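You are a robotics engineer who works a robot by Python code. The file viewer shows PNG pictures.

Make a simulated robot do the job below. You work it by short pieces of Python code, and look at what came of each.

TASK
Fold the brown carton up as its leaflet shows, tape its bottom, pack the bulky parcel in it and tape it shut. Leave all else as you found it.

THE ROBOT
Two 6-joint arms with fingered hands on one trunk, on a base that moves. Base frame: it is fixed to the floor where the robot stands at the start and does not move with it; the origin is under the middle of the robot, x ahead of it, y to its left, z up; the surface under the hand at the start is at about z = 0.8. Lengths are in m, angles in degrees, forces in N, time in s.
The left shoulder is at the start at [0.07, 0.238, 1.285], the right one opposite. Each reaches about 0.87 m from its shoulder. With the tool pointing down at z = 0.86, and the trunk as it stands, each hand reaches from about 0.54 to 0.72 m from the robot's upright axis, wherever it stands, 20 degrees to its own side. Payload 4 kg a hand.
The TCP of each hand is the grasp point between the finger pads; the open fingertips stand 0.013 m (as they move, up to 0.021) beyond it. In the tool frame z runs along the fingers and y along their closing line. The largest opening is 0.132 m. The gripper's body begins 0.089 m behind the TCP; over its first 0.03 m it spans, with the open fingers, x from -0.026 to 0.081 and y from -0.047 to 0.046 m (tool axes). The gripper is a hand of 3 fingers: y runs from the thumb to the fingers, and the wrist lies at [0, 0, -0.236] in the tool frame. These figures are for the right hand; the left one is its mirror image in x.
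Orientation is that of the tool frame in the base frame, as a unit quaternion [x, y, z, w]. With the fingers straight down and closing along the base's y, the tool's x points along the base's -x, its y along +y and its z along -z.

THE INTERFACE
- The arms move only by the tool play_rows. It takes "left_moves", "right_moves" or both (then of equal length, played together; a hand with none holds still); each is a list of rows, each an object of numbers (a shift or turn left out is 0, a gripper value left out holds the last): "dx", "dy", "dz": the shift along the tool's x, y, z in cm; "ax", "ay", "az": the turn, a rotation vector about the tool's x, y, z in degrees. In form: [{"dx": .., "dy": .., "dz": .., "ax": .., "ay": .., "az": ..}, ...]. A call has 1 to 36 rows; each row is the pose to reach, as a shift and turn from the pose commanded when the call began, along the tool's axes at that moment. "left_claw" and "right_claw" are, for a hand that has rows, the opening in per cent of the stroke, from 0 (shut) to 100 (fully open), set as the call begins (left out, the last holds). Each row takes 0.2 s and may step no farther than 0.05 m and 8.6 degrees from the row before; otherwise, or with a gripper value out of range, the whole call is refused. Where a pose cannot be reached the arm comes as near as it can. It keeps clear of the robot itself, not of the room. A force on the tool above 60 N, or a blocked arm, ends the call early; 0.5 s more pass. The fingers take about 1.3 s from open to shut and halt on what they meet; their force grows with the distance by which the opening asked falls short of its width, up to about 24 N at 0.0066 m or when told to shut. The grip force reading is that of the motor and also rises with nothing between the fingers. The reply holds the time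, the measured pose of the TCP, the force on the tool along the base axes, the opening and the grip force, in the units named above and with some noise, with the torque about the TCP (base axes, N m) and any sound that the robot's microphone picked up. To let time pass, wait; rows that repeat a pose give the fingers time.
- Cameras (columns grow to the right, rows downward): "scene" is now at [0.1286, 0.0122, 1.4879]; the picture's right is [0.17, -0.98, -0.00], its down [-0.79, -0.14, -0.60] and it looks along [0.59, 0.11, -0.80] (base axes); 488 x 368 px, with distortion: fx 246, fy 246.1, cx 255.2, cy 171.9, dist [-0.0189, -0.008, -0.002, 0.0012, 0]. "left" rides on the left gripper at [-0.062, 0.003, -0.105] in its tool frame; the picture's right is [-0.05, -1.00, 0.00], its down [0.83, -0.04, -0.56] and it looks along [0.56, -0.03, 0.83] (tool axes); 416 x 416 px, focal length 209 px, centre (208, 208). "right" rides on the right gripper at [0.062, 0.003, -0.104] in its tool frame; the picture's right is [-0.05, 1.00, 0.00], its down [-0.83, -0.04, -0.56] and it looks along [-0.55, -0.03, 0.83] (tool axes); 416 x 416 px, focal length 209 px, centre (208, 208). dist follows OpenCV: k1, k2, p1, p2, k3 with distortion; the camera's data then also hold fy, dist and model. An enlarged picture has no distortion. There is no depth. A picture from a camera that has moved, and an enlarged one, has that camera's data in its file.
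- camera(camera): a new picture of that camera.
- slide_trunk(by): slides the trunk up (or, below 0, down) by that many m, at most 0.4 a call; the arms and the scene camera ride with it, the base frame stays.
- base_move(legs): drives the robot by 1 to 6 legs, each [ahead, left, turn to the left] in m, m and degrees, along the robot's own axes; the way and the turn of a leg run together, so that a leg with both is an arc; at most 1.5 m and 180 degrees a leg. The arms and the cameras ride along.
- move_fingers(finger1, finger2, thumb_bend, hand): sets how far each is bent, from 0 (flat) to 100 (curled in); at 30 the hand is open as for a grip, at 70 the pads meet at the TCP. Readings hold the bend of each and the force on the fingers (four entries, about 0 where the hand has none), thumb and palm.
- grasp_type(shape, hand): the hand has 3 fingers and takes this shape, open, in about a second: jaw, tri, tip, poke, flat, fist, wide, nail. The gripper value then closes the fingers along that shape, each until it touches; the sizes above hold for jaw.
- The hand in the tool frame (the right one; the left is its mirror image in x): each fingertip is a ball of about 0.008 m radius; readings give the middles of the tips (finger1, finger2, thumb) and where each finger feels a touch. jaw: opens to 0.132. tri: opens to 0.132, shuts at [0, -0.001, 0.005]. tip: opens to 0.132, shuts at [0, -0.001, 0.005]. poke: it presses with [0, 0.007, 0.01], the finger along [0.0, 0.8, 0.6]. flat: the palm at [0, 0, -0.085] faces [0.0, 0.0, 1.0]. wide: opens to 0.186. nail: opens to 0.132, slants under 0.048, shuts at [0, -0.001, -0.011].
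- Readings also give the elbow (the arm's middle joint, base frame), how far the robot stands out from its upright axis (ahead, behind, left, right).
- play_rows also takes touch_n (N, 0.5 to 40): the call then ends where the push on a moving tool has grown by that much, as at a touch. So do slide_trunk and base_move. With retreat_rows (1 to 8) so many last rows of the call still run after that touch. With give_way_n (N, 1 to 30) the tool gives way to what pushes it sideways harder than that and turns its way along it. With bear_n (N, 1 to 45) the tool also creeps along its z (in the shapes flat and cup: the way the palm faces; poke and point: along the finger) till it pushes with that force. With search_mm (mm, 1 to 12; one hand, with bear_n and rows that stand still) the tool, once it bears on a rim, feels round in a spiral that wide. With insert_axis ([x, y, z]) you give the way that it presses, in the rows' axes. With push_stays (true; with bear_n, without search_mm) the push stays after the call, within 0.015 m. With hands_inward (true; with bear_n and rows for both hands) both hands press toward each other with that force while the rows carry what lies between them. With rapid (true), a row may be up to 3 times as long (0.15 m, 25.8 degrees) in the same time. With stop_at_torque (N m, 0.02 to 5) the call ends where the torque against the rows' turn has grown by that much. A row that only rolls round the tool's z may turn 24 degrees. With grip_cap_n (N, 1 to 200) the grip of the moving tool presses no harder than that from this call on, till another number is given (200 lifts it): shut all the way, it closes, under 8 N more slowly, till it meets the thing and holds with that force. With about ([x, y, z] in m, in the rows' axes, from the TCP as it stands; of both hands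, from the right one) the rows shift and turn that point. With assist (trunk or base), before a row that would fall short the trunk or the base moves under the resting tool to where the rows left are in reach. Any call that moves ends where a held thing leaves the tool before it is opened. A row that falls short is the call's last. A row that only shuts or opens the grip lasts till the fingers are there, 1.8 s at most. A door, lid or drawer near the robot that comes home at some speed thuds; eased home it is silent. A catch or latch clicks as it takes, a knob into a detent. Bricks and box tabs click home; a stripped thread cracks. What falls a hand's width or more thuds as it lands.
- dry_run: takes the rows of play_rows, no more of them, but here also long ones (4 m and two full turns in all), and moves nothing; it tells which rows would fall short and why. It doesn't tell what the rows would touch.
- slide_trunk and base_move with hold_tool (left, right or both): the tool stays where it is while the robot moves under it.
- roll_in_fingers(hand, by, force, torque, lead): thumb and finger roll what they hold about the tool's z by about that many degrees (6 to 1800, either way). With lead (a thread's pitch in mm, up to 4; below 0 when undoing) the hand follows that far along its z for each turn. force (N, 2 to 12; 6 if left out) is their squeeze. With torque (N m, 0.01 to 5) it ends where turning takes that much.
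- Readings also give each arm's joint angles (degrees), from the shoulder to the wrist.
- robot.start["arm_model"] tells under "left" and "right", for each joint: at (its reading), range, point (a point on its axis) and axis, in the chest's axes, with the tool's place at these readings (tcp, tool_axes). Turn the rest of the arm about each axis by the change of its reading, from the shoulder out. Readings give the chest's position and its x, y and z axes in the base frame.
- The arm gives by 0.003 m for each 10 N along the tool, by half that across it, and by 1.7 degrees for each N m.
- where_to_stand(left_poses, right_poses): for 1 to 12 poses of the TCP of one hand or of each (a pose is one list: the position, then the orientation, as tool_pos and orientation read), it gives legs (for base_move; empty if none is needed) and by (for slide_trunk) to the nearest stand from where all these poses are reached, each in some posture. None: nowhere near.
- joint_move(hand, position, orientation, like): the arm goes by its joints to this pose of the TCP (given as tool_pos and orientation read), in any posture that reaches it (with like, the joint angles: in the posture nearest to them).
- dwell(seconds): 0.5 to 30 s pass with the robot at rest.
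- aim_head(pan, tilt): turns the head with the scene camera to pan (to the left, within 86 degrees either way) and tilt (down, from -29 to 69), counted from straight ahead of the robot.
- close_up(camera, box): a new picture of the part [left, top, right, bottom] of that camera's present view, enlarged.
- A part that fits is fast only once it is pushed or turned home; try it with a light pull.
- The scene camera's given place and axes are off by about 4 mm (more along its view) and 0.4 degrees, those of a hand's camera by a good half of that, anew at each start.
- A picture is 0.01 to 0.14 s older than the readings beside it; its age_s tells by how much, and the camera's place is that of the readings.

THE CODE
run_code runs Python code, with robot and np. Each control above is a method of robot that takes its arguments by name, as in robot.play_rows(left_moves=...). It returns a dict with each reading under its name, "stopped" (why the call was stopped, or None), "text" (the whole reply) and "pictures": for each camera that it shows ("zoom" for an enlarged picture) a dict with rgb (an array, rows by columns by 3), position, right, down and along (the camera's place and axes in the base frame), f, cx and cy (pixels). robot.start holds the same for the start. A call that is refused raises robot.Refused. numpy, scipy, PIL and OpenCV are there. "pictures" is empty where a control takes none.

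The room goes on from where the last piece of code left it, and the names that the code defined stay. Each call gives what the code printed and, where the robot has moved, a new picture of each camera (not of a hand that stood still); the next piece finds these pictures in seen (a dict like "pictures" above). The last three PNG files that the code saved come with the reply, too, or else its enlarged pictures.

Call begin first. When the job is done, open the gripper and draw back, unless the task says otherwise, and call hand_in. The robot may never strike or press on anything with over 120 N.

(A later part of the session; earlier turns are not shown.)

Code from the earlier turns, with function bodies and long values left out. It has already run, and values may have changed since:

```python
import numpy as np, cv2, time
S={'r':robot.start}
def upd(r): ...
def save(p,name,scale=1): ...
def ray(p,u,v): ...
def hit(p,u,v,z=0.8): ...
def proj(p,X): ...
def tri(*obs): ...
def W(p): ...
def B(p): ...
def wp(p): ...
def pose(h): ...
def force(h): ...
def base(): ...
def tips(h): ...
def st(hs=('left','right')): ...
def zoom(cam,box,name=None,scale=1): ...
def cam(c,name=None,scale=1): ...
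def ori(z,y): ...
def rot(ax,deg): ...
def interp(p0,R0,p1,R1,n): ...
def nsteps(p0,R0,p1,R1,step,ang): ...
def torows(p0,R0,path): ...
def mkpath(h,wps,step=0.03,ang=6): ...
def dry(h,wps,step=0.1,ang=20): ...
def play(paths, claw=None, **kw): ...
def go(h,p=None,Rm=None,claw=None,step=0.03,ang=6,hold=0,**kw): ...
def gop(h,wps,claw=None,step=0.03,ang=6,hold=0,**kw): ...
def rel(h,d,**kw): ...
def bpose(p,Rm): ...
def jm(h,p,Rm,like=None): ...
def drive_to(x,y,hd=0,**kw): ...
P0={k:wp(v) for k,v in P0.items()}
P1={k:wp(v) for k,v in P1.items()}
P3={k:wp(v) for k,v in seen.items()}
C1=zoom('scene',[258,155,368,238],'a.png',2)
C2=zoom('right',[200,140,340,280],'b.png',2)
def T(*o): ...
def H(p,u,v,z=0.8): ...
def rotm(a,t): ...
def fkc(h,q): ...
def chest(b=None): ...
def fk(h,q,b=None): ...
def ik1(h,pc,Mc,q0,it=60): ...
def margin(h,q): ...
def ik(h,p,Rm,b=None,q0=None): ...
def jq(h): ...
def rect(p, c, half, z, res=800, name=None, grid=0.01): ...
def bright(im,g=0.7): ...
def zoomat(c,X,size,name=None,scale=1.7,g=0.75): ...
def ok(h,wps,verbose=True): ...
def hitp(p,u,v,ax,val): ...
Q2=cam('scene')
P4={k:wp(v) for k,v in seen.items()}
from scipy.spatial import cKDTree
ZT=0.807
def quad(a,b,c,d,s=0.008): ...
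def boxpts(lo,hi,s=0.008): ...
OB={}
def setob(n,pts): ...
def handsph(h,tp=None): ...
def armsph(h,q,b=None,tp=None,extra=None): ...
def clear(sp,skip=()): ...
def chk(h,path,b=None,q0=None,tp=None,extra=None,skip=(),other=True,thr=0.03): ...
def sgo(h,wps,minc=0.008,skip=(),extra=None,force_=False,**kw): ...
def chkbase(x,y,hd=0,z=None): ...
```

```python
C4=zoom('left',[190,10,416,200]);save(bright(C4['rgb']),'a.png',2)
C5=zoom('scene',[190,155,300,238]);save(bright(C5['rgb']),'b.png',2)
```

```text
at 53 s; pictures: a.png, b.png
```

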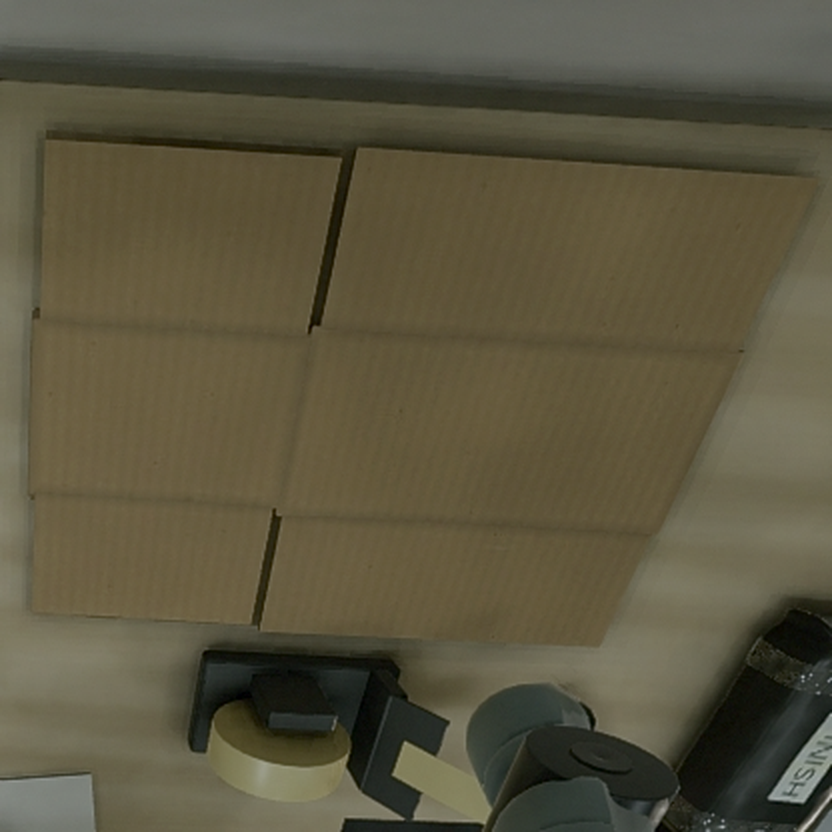

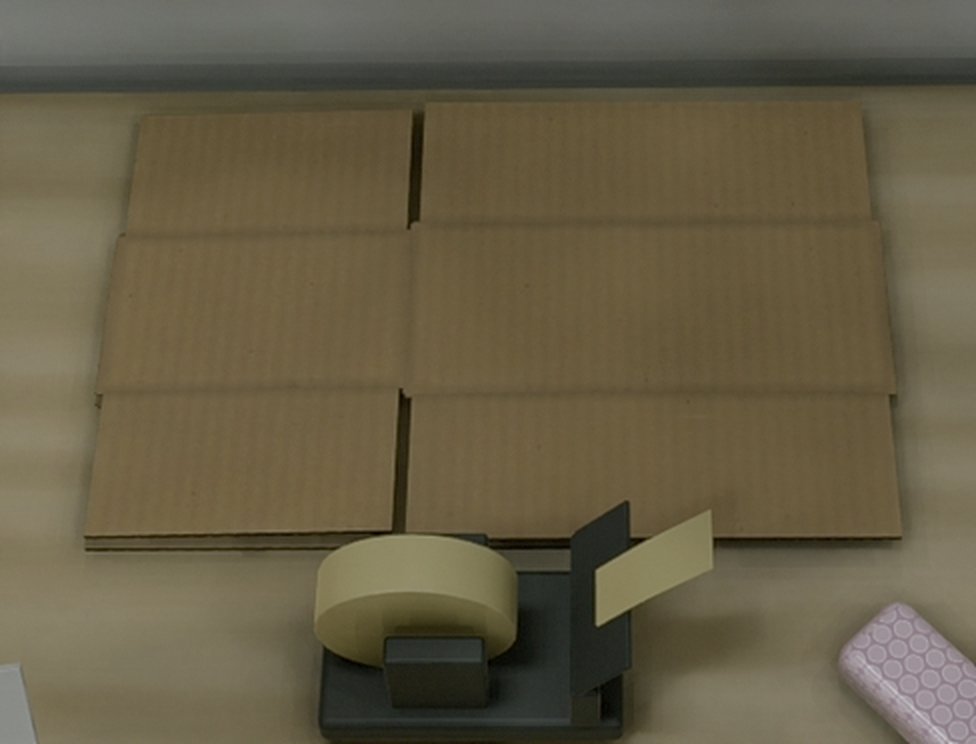

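```python
print('front right',T((C1,888,506),(C2,60,198),(C4,601,645),(C5,902,537)))
print('crease f right',T((C1,857,380),(C2,62,367),(C4,655,535),(C5,896,394)))
print('crease b right',T((C1,808,228),(C2,76,551),(C4,744,351),(C5,878,221)))
print('back right',T((C1,769,123),(C2,90,668),(C4,818,178),(C5,860,101)))
print('slot f end',T((C1,403,381),(C2,643,333),(C4,281,517),(C5,411,396)))
print('slot b end',T((C1,379,229),(C2,595,525),(C4,320,326),(C5,419,222)))
print('front left',T((C1,117,503),(C4,35,611),(C5,85,535)))
print('back left',T((C1,100,136),(C4,47,140),(C5,141,116)))
print('crease f left',T((C1,103,381),(C4,30,495),(C5,96,394)))
print('crease b left',T((C1,96,241),(C4,34,319),(C5,120,236)))
print('table back',H(C4,400,103,ZT))
```

```text
front right ([0.6204, -0.2218, 0.8122], [0.0022, 0.004, 0.0033, 0.0013])
crease f right ([0.6897, -0.2247, 0.8121], [0.0029, 0.0042, 0.0018, 0.002])
crease b right ([0.7825, -0.2243, 0.812], [0.0037, 0.0052, 0.0031, 0.0022])
back right ([0.8525, -0.2209, 0.8121], [0.0041, 0.0053, 0.0028, 0.0026])
slot f end ([0.6875, -0.0071, 0.8151], [0.0024, 0.0057, 0.003, 0.0034])
slot b end ([0.7811, -0.0071, 0.8137], [0.0032, 0.0058, 0.0034, 0.0034])
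front left ([0.6247, 0.1294, 0.8083], [0.0011, 0.0005, 0.0015])
back left ([0.8502, 0.1299, 0.8036], [0.0021, 0.0018, 0.0016])
crease f left ([0.6935, 0.1335, 0.8068], [0.0015, 0.0013, 0.0023])
crease b left ([0.7797, 0.1335, 0.8042], [0.0012, 0.0019, 0.0024])
table back [0.8712, -0.0244, 0.807]
at 53 s; pictures: none, as the robot has not moved
```

```python
def RT(h,tau,yaw=0):
    s,c=np.sin(np.radians(tau)),np.cos(np.radians(tau))
    Rm=ori([0,s,-c],[0,-c,-s]) if h=='right' else ori([0,-s,-c],[0,c,-s])
    return rot([0,0,1],yaw)*Rm
def survey(h,p,Rm,b,tp=None,extra=None,skip=()):
    out=[]
    for q in ik(h,p,Rm,b):
        d=clear(armsph(h,q,b,tp,extra),skip);out.append((np.round(q).astype(int).tolist(),{k:round(v,3) for k,v in d.items() if v<0.03}))
    return out
tp20=[[0.012,0.018,0.005],[-0.012,0.018,0.005],[0,-0.019,0.004]]
for b in [(0.1,-0.08,0,1.3),(0.14,-0.06,0,1.3),(0.14,-0.06,0,1.38),(0.14,-0.06,0,1.22)]:
    print(b)
    print(' L',survey('left',[0.735,0.135,0.832],RT('left',45),b,tp20)[:2])
    for p in ([0.735,-0.225,0.832],[0.735,-0.085,0.95],[0.735,0.0,0.92]):
        print(' R',survey('right',p,RT('right',45),b,tp20)[:2])
```

```text
(0.1, -0.08, 0, 1.3)
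 L []
 R []
 R [([47, -7, 0, 50, 40, -92, 98], {}), ([47, -7, 0, 50, -140, 92, -82], {})]
 R [([52, -14, 0, 34, 36, -79, 96], {}), ([52, -14, 0, 34, -144, 79, -84], {})]
(0.14, -0.06, 0, 1.3)
 L [([41, 12, 0, 38, -127, 89, -104], {'leaflet': -0.038, 'table': 0.001}), ([41, 12, 0, 38, 53, -90, 76], {'leaflet': -0.038, 'table': 0.001})]
 R [([39, 9, 0, 41, 52, -89, 79], {'table': 0.001}), ([39, 9, 0, 41, -128, 89, -101], {'table': 0.001})]
 R [([37, -5, 0, 68, 41, -99, 102], {}), ([37, -6, 0, 68, -139, 99, -78], {})]
 R [([38, -15, 0, 58, 33, -90, 101], {}), ([38, -15, 0, 58, -147, 90, -79], {})]
(0.14, -0.06, 0, 1.38)
 L []
 R []
 R [([36, -5, 0, 54, 41, -89, 93], {}), ([36, -5, 0, 55, -139, 89, -87], {})]
 R [([41, -13, 0, 39, 36, -77, 91], {}), ([41, -13, 0, 39, -144, 77, -89], {})]
(0.14, -0.06, 0, 1.22)
 L [([38, 14, 0, 57, 56, -100, 89], {'leaflet': -0.055, 'table': 0.001}), ([38, 14, 0, 57, -124, 100, -91], {'leaflet': -0.055, 'table': 0.001})]
 R [([37, 11, 0, 60, 54, -99, 91], {'table': 0.001}), ([37, 11, 0, 60, -126, 99, -89], {'table': 0.001})]
 R [([41, -6, 0, 75, -137, 107, -69], {}), ([41, -6, 0, 75, 43, -107, 111], {})]
 R [([41, -16, 0, 68, 33, -99, 108], {}), ([41, -16, 0, 68, -147, 99, -72], {})]
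at 53 s; pictures: none, as the robot has not moved
```

```python
for sh in ('poke','tip','tri','flat','fist','nail','wide'):
    r=upd(robot.grasp_type(shape=sh,hand='right'));print(sh,r['right_bend'],r['right_fingertips'])
    if sh in('poke','flat'): zoomat('scene',pose('right')[0]+[0,0,0.05],0.3,'a.png' if sh=='poke' else 'b.png',1.3)
r=upd(robot.grasp_type(shape='jaw',hand='right'))
BT={}
for bnd in (0,10,20,30,40,50,60,70,80,90,100):
    r=upd(robot.move_fingers(finger1=bnd,finger2=min(bnd,30),thumb_bend=min(bnd,30),hand='right'));BT[bnd]=r['right_fingertips'];print(bnd,r['right_bend'],r['right_fingertips'])
r=upd(robot.grasp_type(shape='jaw',hand='right'))
```

```text
poke [72.0, 72.0, 100.0] [[0.0121, 0.0159, -0.0177], [-0.0118, 0.0157, -0.0169], [0.0008, 0.026, -0.0129]]
tip [33.0, 33.0, 31.0] [[0.0119, 0.0693, 0.0065], [-0.0114, 0.0689, 0.006], [0.0003, -0.0719, 0.0063]]
tri [30.0, 30.0, 27.0] [[0.0121, 0.0725, 0.0048], [-0.0115, 0.0731, 0.0044], [0.0004, -0.076, 0.0047]]
flat [56.0, 56.0, 16.0] [[0.0119, 0.0239, 0.0154], [-0.0112, 0.0237, 0.0163], [0.0003, 0.0227, 0.0026]]
fist [100.0, 100.0, 87.0] [[0.0114, -0.0345, -0.0755], [-0.0122, -0.0353, -0.0752], [-0.0001, 0.0065, -0.0041]]
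nail [100.0, 100.0, 24.0] [[0.0124, -0.0475, -0.0511], [-0.0119, -0.048, -0.0494], [-0.0005, -0.0418, 0.0139]]
wide [100.0, 100.0, 29.0] [[0.0116, -0.0581, -0.0529], [-0.0122, -0.0588, -0.0513], [-0.0002, -0.0614, 0.0093]]
0 [100.0, 100.0, 30.0] [[0.0123, -0.0567, -0.0513], [-0.012, -0.0577, -0.0523], [-0.001, -0.0579, 0.01]]
10 [100.0, 100.0, 29.0] [[0.0128, -0.06, -0.0584], [-0.0117, -0.0592, -0.0573], [0.0007, -0.0721, 0.0062]]
20 [100.0, 100.0, 22.0] [[0.0119, -0.0595, -0.0569], [-0.0119, -0.0594, -0.0573], [0.0002, -0.074, 0.0057]]
30 [100.0, 100.0, 28.0] [[0.0119, -0.0573, -0.0563], [-0.0118, -0.0583, -0.0557], [-0.0004, -0.0643, 0.0082]]
40 [100.0, 100.0, 28.0] [[0.012, -0.0564, -0.0552], [-0.0119, -0.0577, -0.0556], [0.0001, -0.0636, 0.008]]
50 [100.0, 100.0, 28.0] [[0.0127, -0.0559, -0.0552], [-0.0119, -0.0577, -0.0556], [0.0001, -0.0636, 0.008]]
60 [100.0, 100.0, 28.0] [[0.0118, -0.0563, -0.0559], [-0.0119, -0.0577, -0.0556], [0.0001, -0.0636, 0.008]]
70 [100.0, 100.0, 28.0] [[0.0118, -0.0563, -0.0559], [-0.0119, -0.0577, -0.0556], [0.0005, -0.0629, 0.0088]]
80 [100.0, 100.0, 28.0] [[0.0122, -0.0553, -0.0561], [-0.0126, -0.0555, -0.0558], [0.0005, -0.0629, 0.0088]]
90 [100.0, 100.0, 28.0] [[0.0127, -0.0535, -0.0566], [-0.0126, -0.0555, -0.0558], [-0.0004, -0.0621, 0.0099]]
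100 [100.0, 100.0, 28.0] [[0.0124, -0.052, -0.0562], [-0.0122, -0.0546, -0.055], [0.0003, -0.0609, 0.0106]]
at 72 s; pictures: scene, right, a.png, b.png
```

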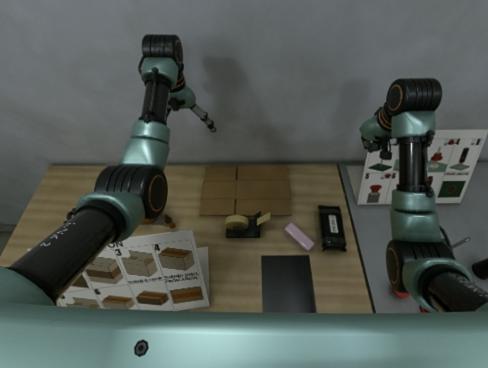

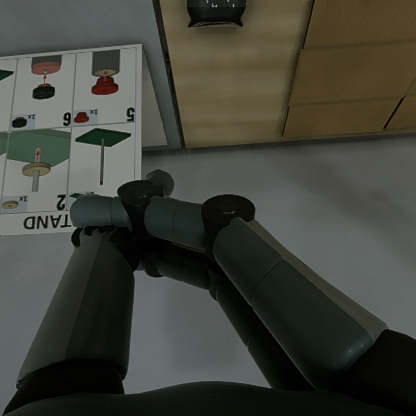

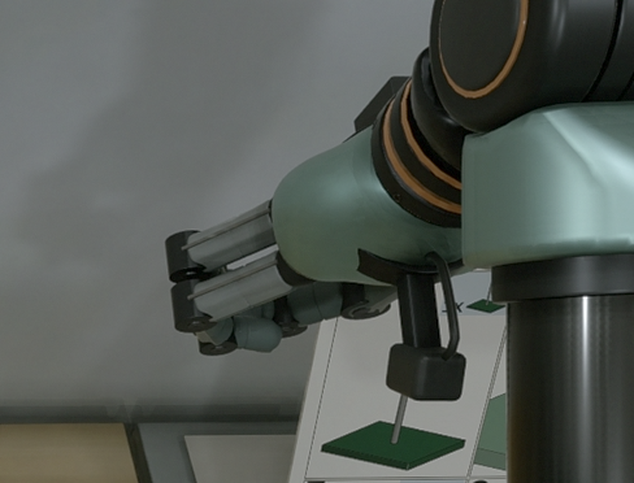

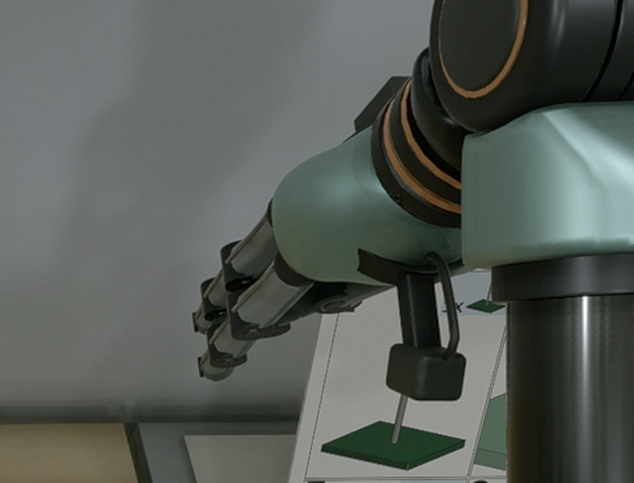

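```python
def fs(h='right'):
    r=S['r'];print(r['stopped'],r[h+'_shape'],r[h+'_bend'],r[h+'_fingertips'],r[h+'_finger forces'],r[h+'_grasp_force'])
fs();print(S['r']['text'][:300])
r=upd(robot.grasp_type(shape='fist',hand='right'));fs()
upd(robot.dwell(seconds=1));fs()
```

```text
None jaw [99.0, 99.0, 32.0] [[0.012, -0.0479, -0.0324], [-0.0113, -0.0465, -0.0326], [-0.0004, -0.0315, 0.0137]] [0.0, 0.1, 0.0, 0.0, 0.1, 0.1] 0.1
t: 72.4
left_tool_pos: [0.6325, 0.4068, 1.1491]
left_orientation: [-0.205, 0.979, -0.001, 0.002]
left_contact_force: [-0.4, 0.0, -0.3]
left_moment: [-0.02, -0.01, 0.01]
left_finger_gap: 0.132
left_grasp_force: 0.0
left_shape: jaw
left_bend: [30.0, 30.0, 30.0]
left_finger forces: [0.1, 0.1, 0.0, 0.1,
None fist [100.0, 100.0, 91.0] [[0.012, -0.0352, -0.0754], [-0.0116, -0.035, -0.0756], [-0.0001, 0.0076, -0.0029]] [0.0, 0.0, 0.0, 0.0, 0.0, 0.1] 0.0
None fist [100.0, 100.0, 91.0] [[0.012, -0.0352, -0.0754], [-0.012, -0.0339, -0.076], [0.001, 0.0078, -0.0057]] [0.1, 0.1, 0.1, 0.1, 0.1, 0.0] 0.0
at 77 s; pictures: scene, right
```

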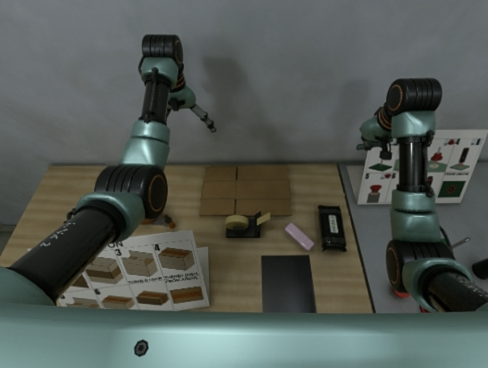

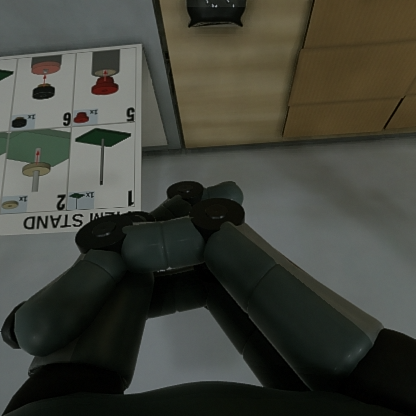

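```python
upd(robot.move_fingers(thumb_bend=0,hand='right'));fs()
upd(robot.dwell(seconds=1));fs()
upd(robot.move_fingers(finger1=30,hand='right'));fs()
upd(robot.dwell(seconds=1));fs()
```

```text
None fingers [100.0, 100.0, 30.0] [[0.0118, -0.0343, -0.0852], [-0.0124, -0.0363, -0.0852], [0.0004, -0.0443, 0.0112]] [0.0, 0.0, 0.0, 0.0, 0.1, 0.0] 0.1
None fingers [100.0, 100.0, 6.0] [[0.012, -0.0354, -0.0881], [-0.0121, -0.037, -0.0895], [0.0001, -0.095, -0.007]] [0.1, 0.1, 0.0, 0.1, 0.0, 0.1] 0.1
None fingers [100.0, 100.0, 6.0] [[0.012, -0.0405, -0.0857], [-0.0121, -0.037, -0.0895], [0.0002, -0.0929, -0.007]] [0.0, 0.0, 0.1, 0.0, 0.0, 0.0] 0.1
None fingers [100.0, 100.0, 6.0] [[0.012, -0.0405, -0.0857], [-0.0121, -0.037, -0.0895], [0.0002, -0.0929, -0.007]] [0.0, 0.0, 0.0, 0.1, 0.1, 0.0] 0.1
at 81 s; pictures: scene, right
```

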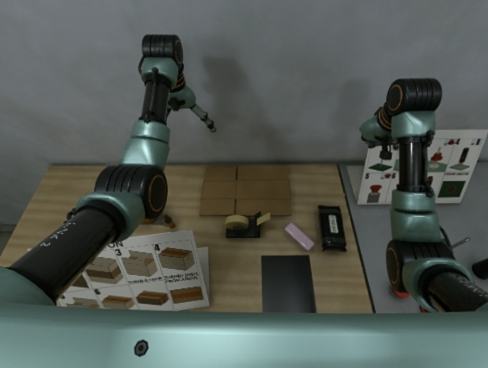

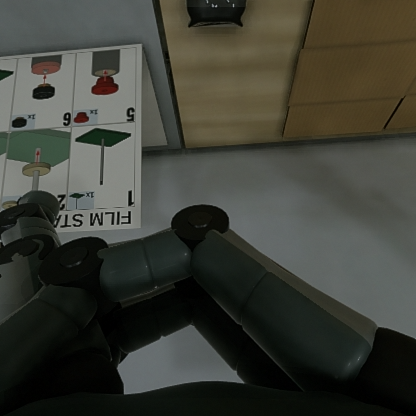

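```python
upd(robot.grasp_type(shape='wide',hand='right'));fs()
for i in range(4):
    upd(robot.dwell(seconds=1));fs()
```

```text
None wide [100.0, 100.0, 12.0] [[0.0117, -0.0455, -0.0803], [-0.0118, -0.0452, -0.0804], [-0.0003, -0.086, -0.0029]] [0.0, 0.0, 0.0, 0.0, 0.0, 0.0] 0.0
None wide [100.0, 100.0, 13.0] [[0.0117, -0.0455, -0.0803], [-0.0118, -0.0452, -0.0804], [-0.0004, -0.0873, -0.0026]] [0.0, 0.0, 0.0, 0.0, 0.0, 0.0] 0.2
None wide [100.0, 100.0, 13.0] [[0.0117, -0.0455, -0.0803], [-0.0118, -0.0452, -0.0804], [0.0007, -0.0879, -0.0039]] [0.0, 0.1, 0.1, 0.1, 0.0, 0.0] 0.2
None wide [100.0, 100.0, 13.0] [[0.0117, -0.0455, -0.0803], [-0.0118, -0.0452, -0.0804], [0.0006, -0.087, -0.0027]] [0.0, 0.0, 0.0, 0.0, 0.0, 0.0] 0.1
None wide [100.0, 100.0, 13.0] [[0.0117, -0.0455, -0.0803], [-0.0118, -0.0452, -0.0804], [0.0006, -0.087, -0.0027]] [0.0, 0.0, 0.0, 0.0, 0.0, 0.1] 0.0
at 86 s; pictures: scene, right
```

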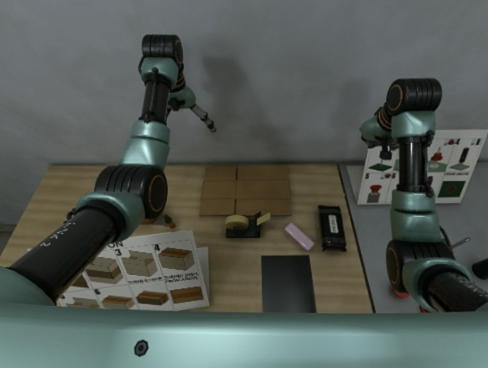

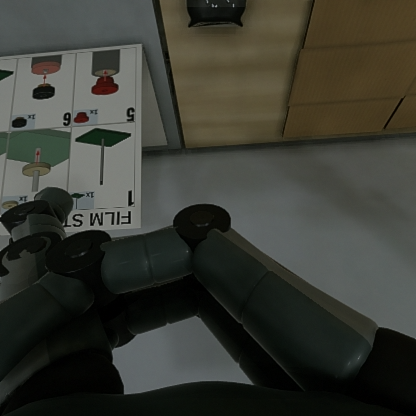

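```python
upd(robot.grasp_type(shape='fist',hand='right'));fs()
upd(robot.dwell(seconds=1.5));fs()
upd(robot.grasp_type(shape='flat',hand='right'));fs()
for i in range(3):
    upd(robot.dwell(seconds=1));fs()
zoomat('scene',pose('right')[0]+[0,0,0.05],0.25,'a.png',1.3);
```

```text
None fist [100.0, 100.0, 94.0] [[0.0116, -0.0361, -0.0746], [-0.0114, -0.0364, -0.0769], [0.0, 0.0119, -0.0066]] [0.0, 0.1, 0.0, 0.0, 0.0, 0.0] 0.1
None fist [100.0, 100.0, 97.0] [[0.0121, -0.0349, -0.0759], [-0.0119, -0.0357, -0.0766], [0.0003, 0.0147, -0.0099]] [0.0, 0.0, 0.0, 0.0, 0.0, 0.1] 0.1
None flat [84.0, 85.0, 23.0] [[0.0117, -0.0317, -0.0048], [-0.012, -0.0327, -0.0064], [0.0, 0.0233, 0.0015]] [0.1, 0.0, 0.0, 0.0, 0.0, 0.0] 0.1
None flat [82.0, 82.0, 19.0] [[0.0122, -0.0261, -0.0009], [-0.0124, -0.0264, -0.0005], [-0.0005, 0.0233, 0.0008]] [0.0, 0.0, 0.0, 0.0, 0.0, 0.1] 0.0
None flat [81.0, 83.0, 18.0] [[0.0119, -0.0249, -0.0006], [-0.012, -0.0287, -0.0022], [-0.0005, 0.0233, 0.0008]] [0.1, 0.0, 0.0, 0.0, 0.0, 0.0] 0.2
None flat [81.0, 83.0, 18.0] [[0.0119, -0.0249, -0.0006], [-0.0119, -0.0284, -0.0031], [0.0002, 0.0241, -0.0002]] [0.1, 0.1, 0.0, 0.0, 0.1, 0.1] 0.0
at 95 s; pictures: scene, right, a.png
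```

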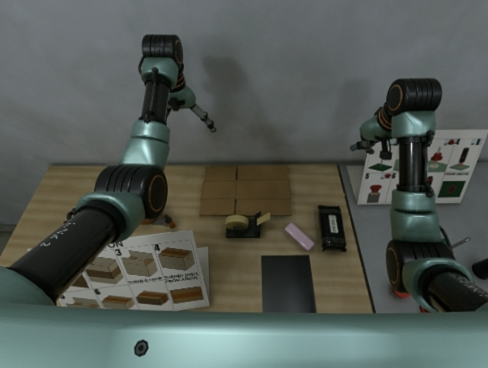

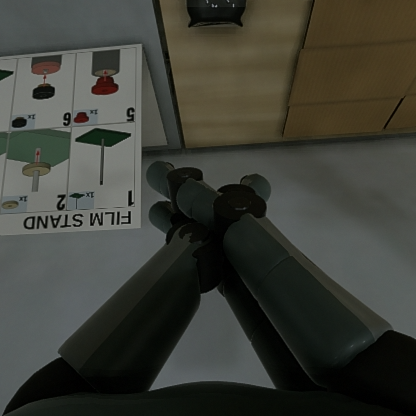

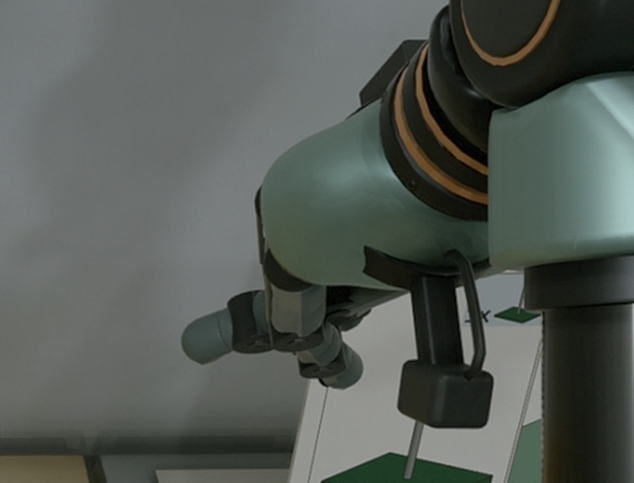

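```python
upd(robot.move_fingers(thumb_bend=100,hand='right'));fs()
upd(robot.move_fingers(finger1=30,finger2=30,hand='right'));fs()
upd(robot.dwell(seconds=1));fs()
upd(robot.move_fingers(finger1=30,finger2=30,hand='right'));fs()
```

```text
None fingers [83.0, 84.0, 100.0] [[0.0126, -0.03, -0.003], [-0.0118, -0.0312, -0.0033], [0.0001, 0.0306, -0.0119]] [0.0, 0.1, 0.0, 0.0, 0.0, 0.1] 0.2
None fingers [88.0, 89.0, 100.0] [[0.0113, -0.0386, -0.0108], [-0.0123, -0.0399, -0.0135], [0.0, 0.0317, -0.0231]] [0.0, 0.1, 0.1, 0.1, 0.1, 0.0] 0.0
None fingers [88.0, 89.0, 100.0] [[0.0123, -0.0387, -0.0105], [-0.012, -0.0393, -0.0118], [0.0001, 0.0315, -0.0274]] [0.0, 0.1, 0.1, 0.0, 0.1, 0.0] 0.0
None fingers [88.0, 90.0, 100.0] [[0.0124, -0.038, -0.0115], [-0.0132, -0.0407, -0.0123], [0.0002, 0.0303, -0.0297]] [0.1, 0.0, 0.1, 0.0, 0.0, 0.0] 0.0
at 100 s; pictures: scene, right
```

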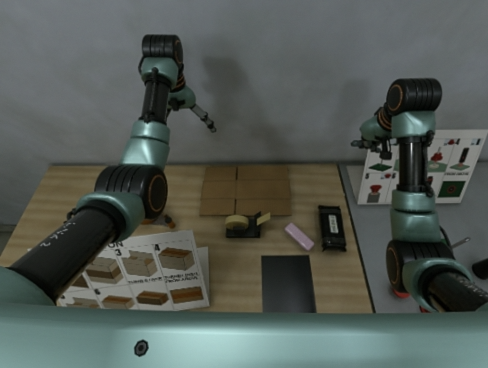

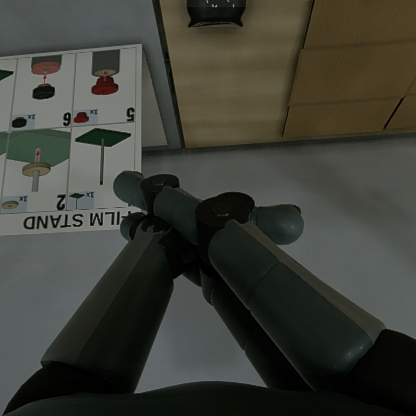

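```python
upd(robot.grasp_type(shape='flat',hand='right'));fs()
upd(robot.dwell(seconds=1));fs()
upd(robot.grasp_type(shape='jaw',hand='right'));fs()
for i in range(3):
    upd(robot.dwell(seconds=1));fs()
```

```text
None flat [81.0, 82.0, 16.0] [[0.0123, -0.0241, -0.0001], [-0.012, -0.0272, -0.0021], [-0.0003, 0.0246, -0.0001]] [0.0, 0.1, 0.0, 0.0, 0.0, 0.0] 0.1
None flat [80.0, 80.0, 20.0] [[0.0123, -0.0231, 0.0016], [-0.0122, -0.023, 0.0014], [0.0003, 0.0273, -0.0008]] [0.0, 0.1, 0.0, 0.0, 0.0, 0.0] 0.0
None jaw [79.0, 79.0, 31.0] [[0.0121, -0.0177, 0.0001], [-0.0119, -0.0166, 0.0015], [0.0005, 0.0263, -0.003]] [0.1, 0.0, 0.1, 0.0, 0.0, 0.2] 0.2
None jaw [79.0, 79.0, 32.0] [[0.0121, -0.0177, 0.0001], [-0.0123, -0.0166, -0.0003], [0.0003, 0.0275, -0.0039]] [0.1, 0.0, 0.0, 0.0, 0.0, 0.0] 0.0
None jaw [79.0, 80.0, 32.0] [[0.0116, -0.0165, -0.0004], [-0.0117, -0.0183, 0.0005], [-0.0001, 0.0269, -0.0051]] [0.0, 0.0, 0.0, 0.0, 0.1, 0.0] 0.0
None jaw [80.0, 79.0, 33.0] [[0.0125, -0.0169, -0.0007], [-0.013, -0.0171, 0.0002], [-0.0001, 0.0269, -0.0051]] [0.0, 0.0, 0.1, 0.1, 0.0, 0.0] 0.1
at 106 s; pictures: scene, right
```

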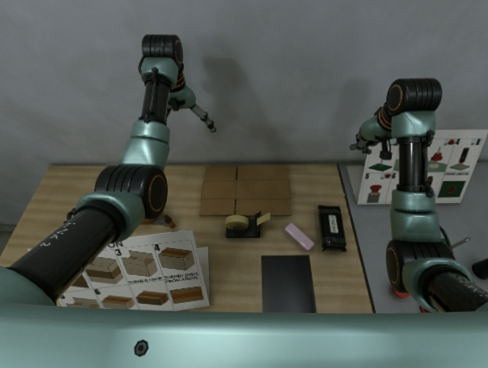

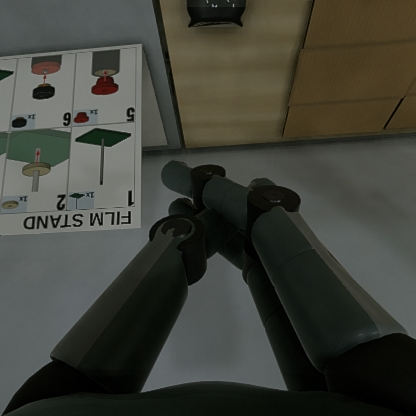

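```python
z=zoom('right',[110,130,330,350]);save(bright(z['rgb'],0.5),'a.png',2)
zoomat('scene',pose('right')[0]+[0,0,0.02],0.16,'b.png',1.5,0.6);
print(S['r']['text'])
```

```text
t: 106.3
left_tool_pos: [0.6325, 0.4068, 1.1491]
left_orientation: [-0.205, 0.979, -0.001, 0.002]
left_contact_force: [0.4, -0.3, 0.6]
left_mean force: [0.28, -0.37, 0.05]
left_moment: [-0.02, 0.0, -0.02]
left_finger_gap: 0.132
left_grasp_force: 0.1
left_shape: jaw
left_bend: [30.0, 30.0, 30.0]
left_finger forces: [0.0, 0.0, 0.1, 0.0, 0.0, 0.0]
left_fingertips: [[-0.0123, 0.0741, 0.0051], [0.0118, 0.0744, 0.0057], [-0.0001, -0.0755, 0.0044]]
left_joint angles: [51.2, -3.8, 0.0, 61.1, -2.3, -112.0, 92.6]
left_elbow: [0.3441, 0.2975, 1.2944]
right_tool_pos: [0.7666, -0.081, 1.1489]
right_orientation: [-0.202, 0.969, 0.03, 0.143]
right_contact_force: [-0.1, 0.1, 0.1]
right_mean force: [-0.12, 0.16, -0.02]
right_moment: [0.02, 0.02, 0.02]
right_finger_gap: 0.0
right_grasp_force: 0.1
right_shape: jaw
right_bend: [80.0, 79.0, 33.0]
right_finger forces: [0.0, 0.0, 0.1, 0.1, 0.0, 0.0]
right_fingertips: [[0.0125, -0.0169, -0.0007], [-0.013, -0.0171, 0.0002], [-0.0001, 0.0269, -0.0051]]
right_joint angles: [26.7, 12.1, 0.0, 101.9, 13.0, -111.3, -87.5]
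right_elbow: [0.4583, -0.2227, 1.2072]
trunk travel left (down, up): [-0.918, 0.022]
robot x, y, heading: [0.12, -0.0348, 23.3]
stands out: [0.733, 0.257, 0.295, 0.361]
chest position: [0.1259, -0.0342, 1.4717]
chest axes: [[0.919, 0.3942, -0.0033], [-0.3942, 0.919, 0.0003], [0.0032, 0.001, 1.0]]
head pan, tilt: [0.0, 55.0]
at 109 s; pictures: a.png, b.png
```

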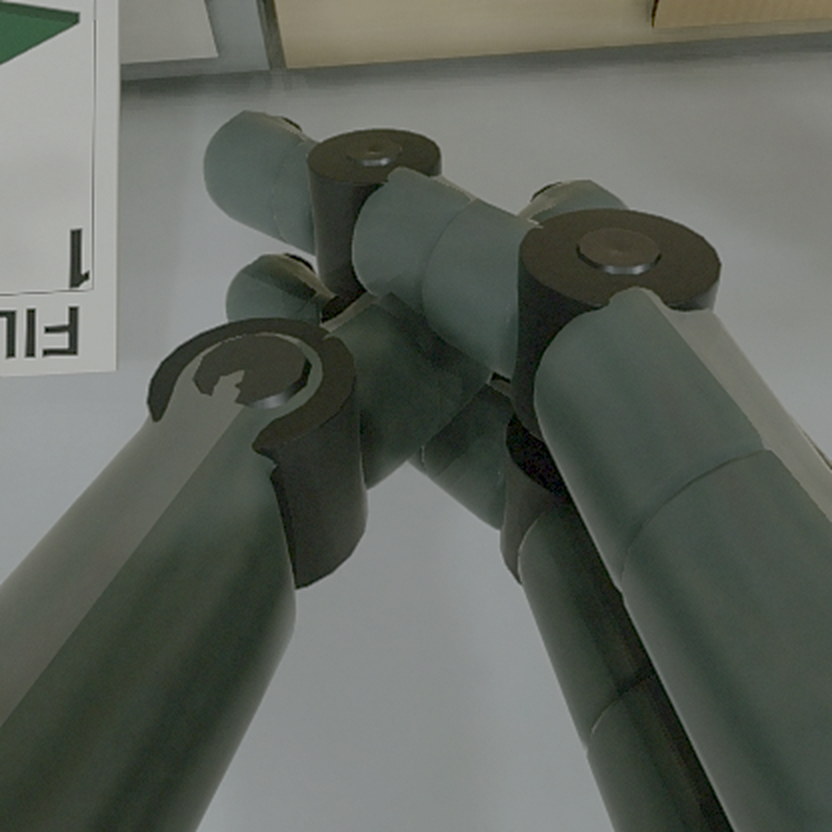

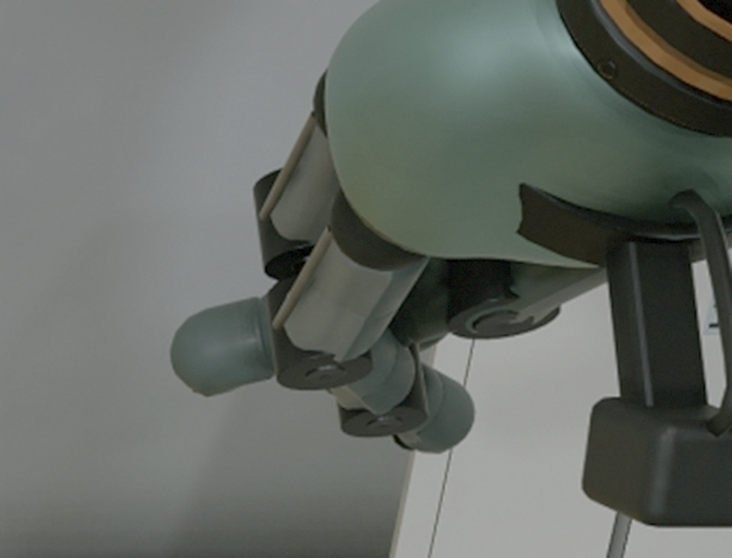

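```python
def ft(h='right'):
    r=S['r'];print('  ',r['t'],r['stopped'],r[h+'_shape'],r[h+'_bend'],[[round(v*1000) for v in t[1:]] for t in r[h+'_fingertips']],r[h+'_grasp_force'])
def claw(h,v,n=7,**kw):
    return upd(robot.play_rows(**{h+'_moves':[{}]*n,h+'_claw':v},**kw))
print('claw100');claw('right',100,8);ft()
print('wide');upd(robot.grasp_type(shape='wide',hand='right'));ft();upd(robot.dwell(seconds=1));ft()
if S['r']['right_fingertips'][0][1]<0.03:
    print('fingers 0');upd(robot.move_fingers(finger1=0,finger2=0,thumb_bend=0,hand='right'));ft();upd(robot.dwell(seconds=1));ft()
```

```text
claw100
   112.6 None jaw [30.0, 30.0, 30.0] [[74, 5], [74, 5], [-76, 4]] 0.0
wide
   113.5 None wide [2.0, 2.0, 0.0] [[102, -12], [102, -12], [-102, -15]] 0.1
   114.5 None wide [1.0, 2.0, 0.0] [[104, -13], [102, -12], [-102, -16]] 0.1
at 115 s; pictures: scene, right
```

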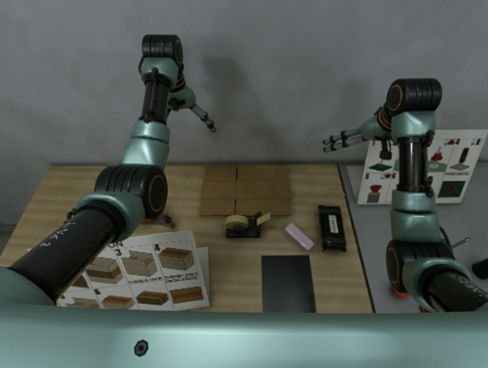

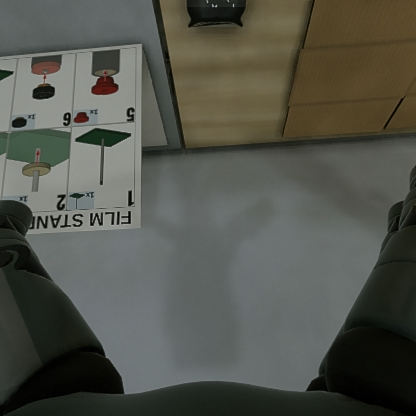

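```python
upd(robot.grasp_type(shape='jaw',hand='right'));claw('right',100,3);ft()
for bnd in (0,15,45,60,70,85):
    upd(robot.move_fingers(finger1=bnd,finger2=bnd,thumb_bend=0,hand='right'));upd(robot.dwell(seconds=0.5));ft()
upd(robot.move_fingers(finger1=30,finger2=30,hand='right'))
claw('right',100,7);ft()
for v in (50,25,10,0,100):
    claw('right',v,7);ft();print(S['r']['right_finger_gap'],S['r']['right_shape'])
```

```text
116.1 None jaw [30.0, 30.0, 30.0] [[74, 6], [74, 5], [-75, 4]] 0.1
   117.5 None fingers [1.0, 0.0, 0.0] [[102, -13], [104, -13], [-97, -10]] 0.1
   118.9 None fingers [15.0, 15.0, 0.0] [[90, -3], [90, -3], [-97, -10]] 0.1
   120.7 None fingers [43.0, 44.0, 31.0] [[52, 6], [51, 6], [-97, -10]] 0.0
   122.5 None fingers [60.0, 60.0, 29.0] [[25, 5], [25, 5], [-101, -12]] 0.0
   123.9 None fingers [70.0, 70.0, 25.0] [[8, 4], [8, 5], [-101, -12]] 0.2
   125.7 None fingers [85.0, 85.0, 0.0] [[-13, -17], [-14, -17], [-96, -9]] 0.1
   128.4 None jaw [30.0, 30.0, 30.0] [[74, 5], [74, 4], [-74, 3]] 0.0
   131.6 None jaw [50.0, 50.0, 50.0] [[41, 5], [40, 4], [-42, 5]] 0.2
0.0659 jaw
   134.0 None jaw [60.0, 60.0, 60.0] [[24, 4], [24, 5], [-26, 4]] 0.1
0.0328 jaw
   136.2 None jaw [66.0, 66.0, 66.0] [[14, 5], [15, 5], [-16, 4]] 0.0
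0.014 jaw
   138.2 None jaw [73.0, 73.0, 71.0] [[2, 4], [3, 2], [0, 2]] 24.3
0.0 jaw
   140.6 None jaw [30.0, 30.0, 30.0] [[74, 5], [74, 5], [-75, 4]] 0.1
0.1316 jaw
at 141 s; pictures: scene, right
```

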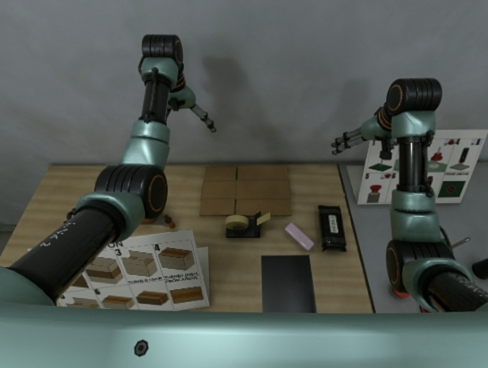

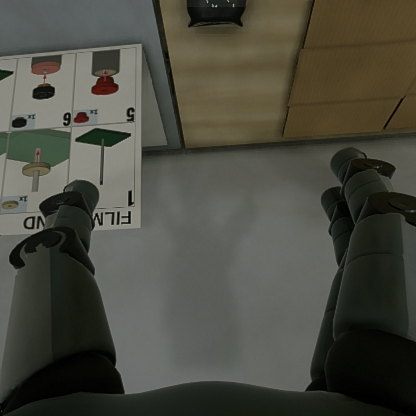

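```python
def lean(Rm,lam): return rot([0,1,0],-lam)*Rm   # fingers point farther ahead
def ev(h,p,Rm,b,q0,tp=tp20):
    q,e=ik(h,p,Rm,b,q0)
    d=clear(armsph(h,q,b,tp));d.pop('table');return e,q,min(d.values()),min(d,key=d.get)
res=[]
for bx in (0.12,0.16):
  for by in (-0.13,-0.05):
    for cz in (1.36,1.42,1.48):
      for lam in (0,10,20,30):
        b=(bx,by,0,cz);row=[]
        for tau in (0,20,35):
            e,q,d,n=ev('left',[0.735,0.14,0.825],lean(RT('left',tau),lam),b,[40,10,0,40,40,-80,80]);row.append('%6.3f'%d if e<1e-3 else '  --  ')
        for tau in (30,45):
            e,q,d,n=ev('right',[0.735,-0.225,0.83],lean(RT('right',tau),lam),b,[40,10,0,40,40,-80,80]);row.append('%6.3f e%d'%(d,q[3]) if e<1e-3 else '  --  ')
        if by==-0.05 or bx==0.16: print(b,lam,row)
```

```text
(0.12, -0.05, 0, 1.36) 0 [' 0.026', ' 0.035', '  --  ', '  --  ', '  --  ']
(0.12, -0.05, 0, 1.36) 10 ['-0.018', '-0.014', '-0.002', ' 0.052 e43', '  --  ']
(0.12, -0.05, 0, 1.36) 20 ['-0.031', '-0.040', '-0.028', ' 0.043 e56', ' 0.032 e33']
(0.12, -0.05, 0, 1.36) 30 ['-0.040', '-0.025', '-0.039', ' 0.030 e63', ' 0.017 e42']
(0.12, -0.05, 0, 1.42) 0 ['  --  ', '  --  ', '  --  ', '  --  ', '  --  ']
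(0.12, -0.05, 0, 1.42) 10 [' 0.032', ' 0.048', '  --  ', '  --  ', '  --  ']
(0.12, -0.05, 0, 1.42) 20 ['-0.003', '-0.004', '  --  ', ' 0.043 e34', '  --  ']
(0.12, -0.05, 0, 1.42) 30 ['-0.030', '-0.033', '-0.010', ' 0.030 e44', '  --  ']
(0.12, -0.05, 0, 1.48) 0 ['  --  ', '  --  ', '  --  ', '  --  ', '  --  ']
(0.12, -0.05, 0, 1.48) 10 ['  --  ', '  --  ', '  --  ', '  --  ', '  --  ']
(0.12, -0.05, 0, 1.48) 20 [' 0.067', '  --  ', '  --  ', '  --  ', '  --  ']
(0.12, -0.05, 0, 1.48) 30 [' 0.012', ' 0.033', '  --  ', '  --  ', '  --  ']
(0.16, -0.13, 0, 1.36) 0 ['-0.018', '-0.004', ' 0.037', ' 0.060 e48', ' 0.047 e33']
(0.16, -0.13, 0, 1.36) 10 ['-0.023', '-0.025', '-0.020', ' 0.052 e61', ' 0.046 e48']
(0.16, -0.13, 0, 1.36) 20 ['-0.037', '-0.038', '-0.026', ' 0.043 e70', ' 0.032 e57']
(0.16, -0.13, 0, 1.36) 30 ['-0.037', '-0.025', '-0.040', ' 0.030 e75', ' 0.017 e62']
(0.16, -0.13, 0, 1.42) 0 [' 0.049', '  --  ', '  --  ', ' 0.060 e10', '  --  ']
(0.16, -0.13, 0, 1.42) 10 [' 0.001', ' 0.017', '  --  ', ' 0.052 e43', '  --  ']
(0.16, -0.13, 0, 1.42) 20 ['-0.015', '-0.016', ' 0.011', ' 0.043 e54', ' 0.032 e32']
(0.16, -0.13, 0, 1.42) 30 ['-0.032', '-0.036', '-0.019', ' 0.030 e60', ' 0.017 e40']
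(0.16, -0.13, 0, 1.48) 0 ['  --  ', '  --  ', '  --  ', '  --  ', '  --  ']
(0.16, -0.13, 0, 1.48) 10 [' 0.066', '  --  ', '  --  ', '  --  ', '  --  ']
(0.16, -0.13, 0, 1.48) 20 [' 0.022', ' 0.046', '  --  ', ' 0.043 e22', '  --  ']
(0.16, -0.13, 0, 1.48) 30 ['-0.005', ' 0.007', '  --  ', ' 0.030 e34', '  --  ']
(0.16, -0.05, 0, 1.36) 0 ['-0.016', '-0.014', '-0.002', ' 0.060 e46', ' 0.046 e24']
(0.16, -0.05, 0, 1.36) 10 ['-0.021', '-0.030', '-0.037', ' 0.052 e60', ' 0.046 e43']
(0.16, -0.05, 0, 1.36) 20 ['-0.037', '-0.034', '-0.021', ' 0.043 e69', ' 0.032 e53']
(0.16, -0.05, 0, 1.36) 30 ['-0.037', '-0.028', '-0.038', ' 0.030 e74', ' 0.017 e58']
(0.16, -0.05, 0, 1.42) 0 [' 0.052', ' 0.062', '  --  ', '  --  ', '  --  ']
(0.16, -0.05, 0, 1.42) 10 [' 0.003', ' 0.009', ' 0.036', ' 0.052 e41', '  --  ']
(0.16, -0.05, 0, 1.42) 20 ['-0.016', '-0.024', '-0.010', ' 0.043 e53', ' 0.032 e23']
(0.16, -0.05, 0, 1.42) 30 ['-0.032', '-0.037', '-0.030', ' 0.030 e59', ' 0.017 e34']
(0.16, -0.05, 0, 1.48) 0 ['  --  ', '  --  ', '  --  ', '  --  ', '  --  ']
(0.16, -0.05, 0, 1.48) 10 [' 0.069', '  --  ', '  --  ', '  --  ', '  --  ']
(0.16, -0.05, 0, 1.48) 20 [' 0.024', ' 0.034', '  --  ', ' 0.043 e19', '  --  ']
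(0.16, -0.05, 0, 1.48) 30 ['-0.004', '-0.001', '  --  ', ' 0.030 e33', '  --  ']
at 141 s; pictures: none, as the robot has not moved
```

```python
print(np.round(ik('right',[0.64,-0.2,1.12],RT('right',45))))
sgo('left',[([0.66,0.14,1.15],RT('left',35))],claw=4)
jm('right',[0.64,-0.2,1.12],RT('right',45),like=[30,10,0,70,45,-95,90]);claw('right',16);st()
print(chkbase(0.16,-0.13,0,1.37))
```

```text
[[  27.    7.    0.   84.   54. -106.  105.]
 [  27.    7.    0.   84. -126.  106.  -75.]]
DRY left hand would fall short: row 2 (row 2: joint 5 at its end (1 is at the shoulder); short by 0.029 m and 11.0 degrees; another posture of the arm reaches the last pose; with assist the robot looks for a place from which the rows are in reach)
{'err': np.float64(0.0058), 'marg': np.float64(0.0), 'q': [34.0, 18.0, 0.0, 81.0, 55.0, -112.0, 103.0], 'near': {}}
Traceback (most recent call last):
  File "code35", line 2, in <module>
    sgo('left',[([0.66,0.14,1.15],RT('left',35))],claw=4)
    ~~~^^^^^^^^^^^^^^^^^^^^^^^^^^^^^^^^^^^^^^^^^^^^^^^^^^
  File "code20", line 59, in sgo
    if not force_ and (bad or not ok(h,wps)): print(c); raise RuntimeError('not safe / reachable')
                                                        ^^^^^^^^^^^^^^^^^^^^^^^^^^^^^^^^^^^^^^^^^^
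RuntimeError: not safe / reachable
at 141 s; pictures: scene
```

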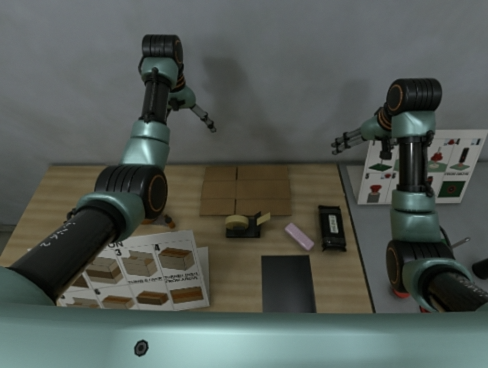

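```python
sgo('left',[([0.72,0.13,1.10],RT('left',15)),([0.67,0.16,1.10],RT('left',35))],claw=4)
jm('right',[0.64,-0.2,1.10],RT('right',45),like=[30,10,0,70,45,-95,90]);claw('right',16);st()
print(chkbase(0.16,-0.13,0))
```

```text
t 151.7 stopped None base [0.096, -0.08, -0.3] chest z 1.4718
  left [0.671, 0.1596, 1.1009] x [-1.0, -0.0, 0.0] y [-0.0, 0.82, -0.57] z [-0.0, -0.57, -0.82] F [-1.0, 0.3, 0.1] M [0.01, 0.01, -0.02] gap 0.0044 gf 0.1 ff [0.1, 0.0, 0.0, 0.1, 0.1, 0.0] J [33.2, 18.7, 0.0, 72.4, 52.9, -106.5, 95.4]
  right [0.6408, -0.201, 1.0999] x [1.0, 0.0, -0.0] y [0.0, -0.71, -0.7] z [-0.0, 0.7, -0.71] F [-0.9, -0.5, 0.0] M [0.03, 0.03, -0.01] gap 0.0212 gf 0.1 ff [0.0, 0.1, 0.0, 0.0, 0.0, 0.1] J [25.5, 6.7, 0.0, 82.9, 53.0, -103.8, 102.1]
{}
at 152 s; pictures: scene, right, left
```

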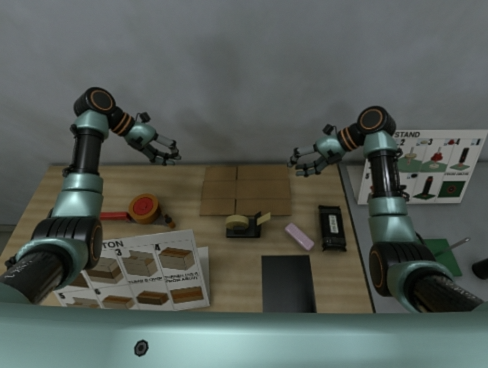

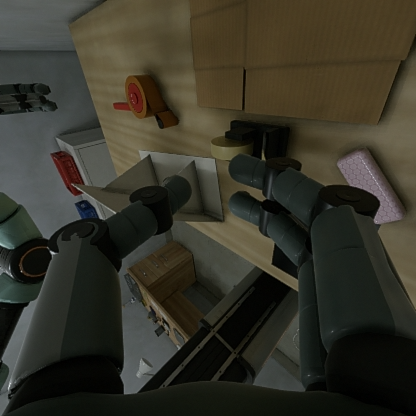

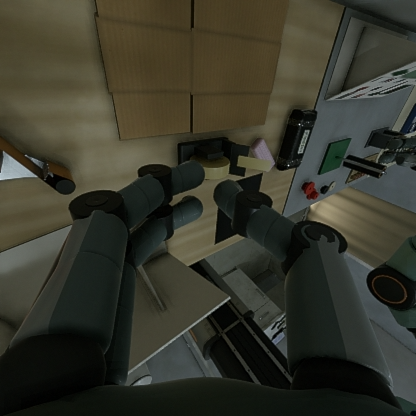

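```python
drive_to(0.16,-0.13,0);st()
sgo('left',[([0.735,0.15,1.0],RT('left',35))])
sgo('right',[([0.735,-0.245,1.0],RT('right',45))])
cz=S['r']['chest position'][2]
print(chkbase(*base(),1.365))
for h,p,t in (('left',[0.735,0.14,0.825],35),('right',[0.735,-0.235,0.83],45)):
    print(h,survey(h,p,RT(h,t),(*base(),1.365),S['r'][h+'_fingertips']))
```

```text
t 153.4 stopped None base [0.161, -0.13, -0.3] chest z 1.4719
  left [0.7403, 0.1079, 1.0997] x [-1.0, -0.0, 0.01] y [-0.0, 0.82, -0.58] z [-0.0, -0.58, -0.82] F [-0.2, 0.5, 0.5] M [0.0, 0.0, -0.01] gap 0.0044 gf 0.0 ff [0.0, 0.0, 0.0, 0.0, 0.0, 0.0] J [33.1, 18.7, 0.0, 72.6, 52.9, -106.5, 95.5]
  right [0.7076, -0.2517, 1.0997] x [1.0, 0.0, -0.0] y [-0.0, -0.71, -0.71] z [-0.0, 0.71, -0.71] F [0.0, -0.4, 0.1] M [0.01, 0.06, -0.02] gap 0.0212 gf 0.1 ff [0.1, 0.0, 0.0, 0.0, 0.0, 0.1] J [25.4, 6.7, 0.0, 83.0, 53.0, -103.8, 102.2]
{'left:leaflet': 0.007}
left [([45, 16, 0, 20, -134, 80, -116], {'table': -0.0}), ([45, 16, 0, 20, 46, -80, 64], {'table': -0.0})]
right [([39, 3, 0, 30, 49, -78, 73], {'table': -0.001}), ([39, 3, 0, 30, -131, 78, -107], {'table': -0.001})]
at 156 s; pictures: scene, right, left
```

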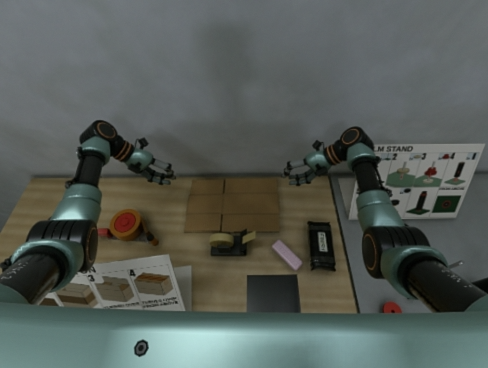

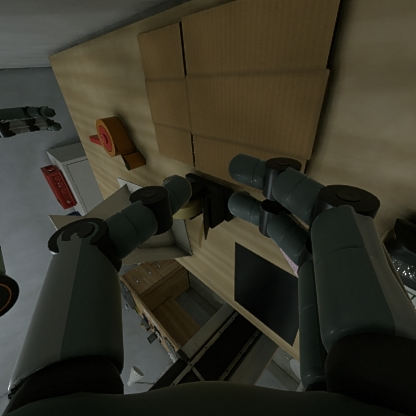

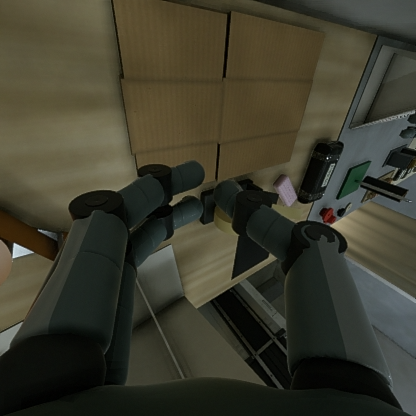

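```python
sgo('left',[([0.735,0.15,0.955],RT('left',35))])
sgo('right',[([0.735,-0.235,0.97],RT('right',45))])
c=chkbase(*base(),1.365);print(c)
if min(c.values())>0.012:
    upd(robot.slide_trunk(by=1.365-S['r']['chest position'][2]))
st();print(tips('left'),tips('right'))
```

```text
{'left:leaflet': 0.017, 'left:table': 0.026, 'right:table': 0.036}
t 160.7 stopped None base [0.161, -0.129, -0.3] chest z 1.3658
  left [0.7376, 0.1504, 0.8464] x [-1.0, 0.0, -0.0] y [0.0, 0.82, -0.57] z [0.0, -0.57, -0.82] F [0.1, -0.7, -0.4] M [0.0, 0.01, 0.01] gap 0.0044 gf 0.1 ff [0.0, 0.1, 0.0, 0.1, 0.0, 0.1] J [37.6, 17.8, 0.0, 37.8, 48.2, -87.1, 71.1]
  right [0.734, -0.2362, 0.8635] x [1.0, -0.01, -0.0] y [-0.01, -0.71, -0.71] z [0.0, 0.71, -0.71] F [-0.5, 0.3, 0.0] M [0.01, -0.01, 0.01] gap 0.0212 gf 0.0 ff [0.0, 0.0, 0.1, 0.0, 0.0, 0.0] J [31.6, 3.4, 0.0, 49.8, 47.9, -85.5, 82.3]
[[0.75022248 0.15565642 0.83637239]
 [0.72572312 0.15574869 0.83605116]
 [0.7379687  0.13872995 0.85015571]] [[ 0.74621038 -0.24556515  0.84727041]
 [ 0.72220865 -0.24566532  0.8471871 ]
 [ 0.73377383 -0.21968121  0.87482715]]
at 161 s; pictures: scene, right, left
```

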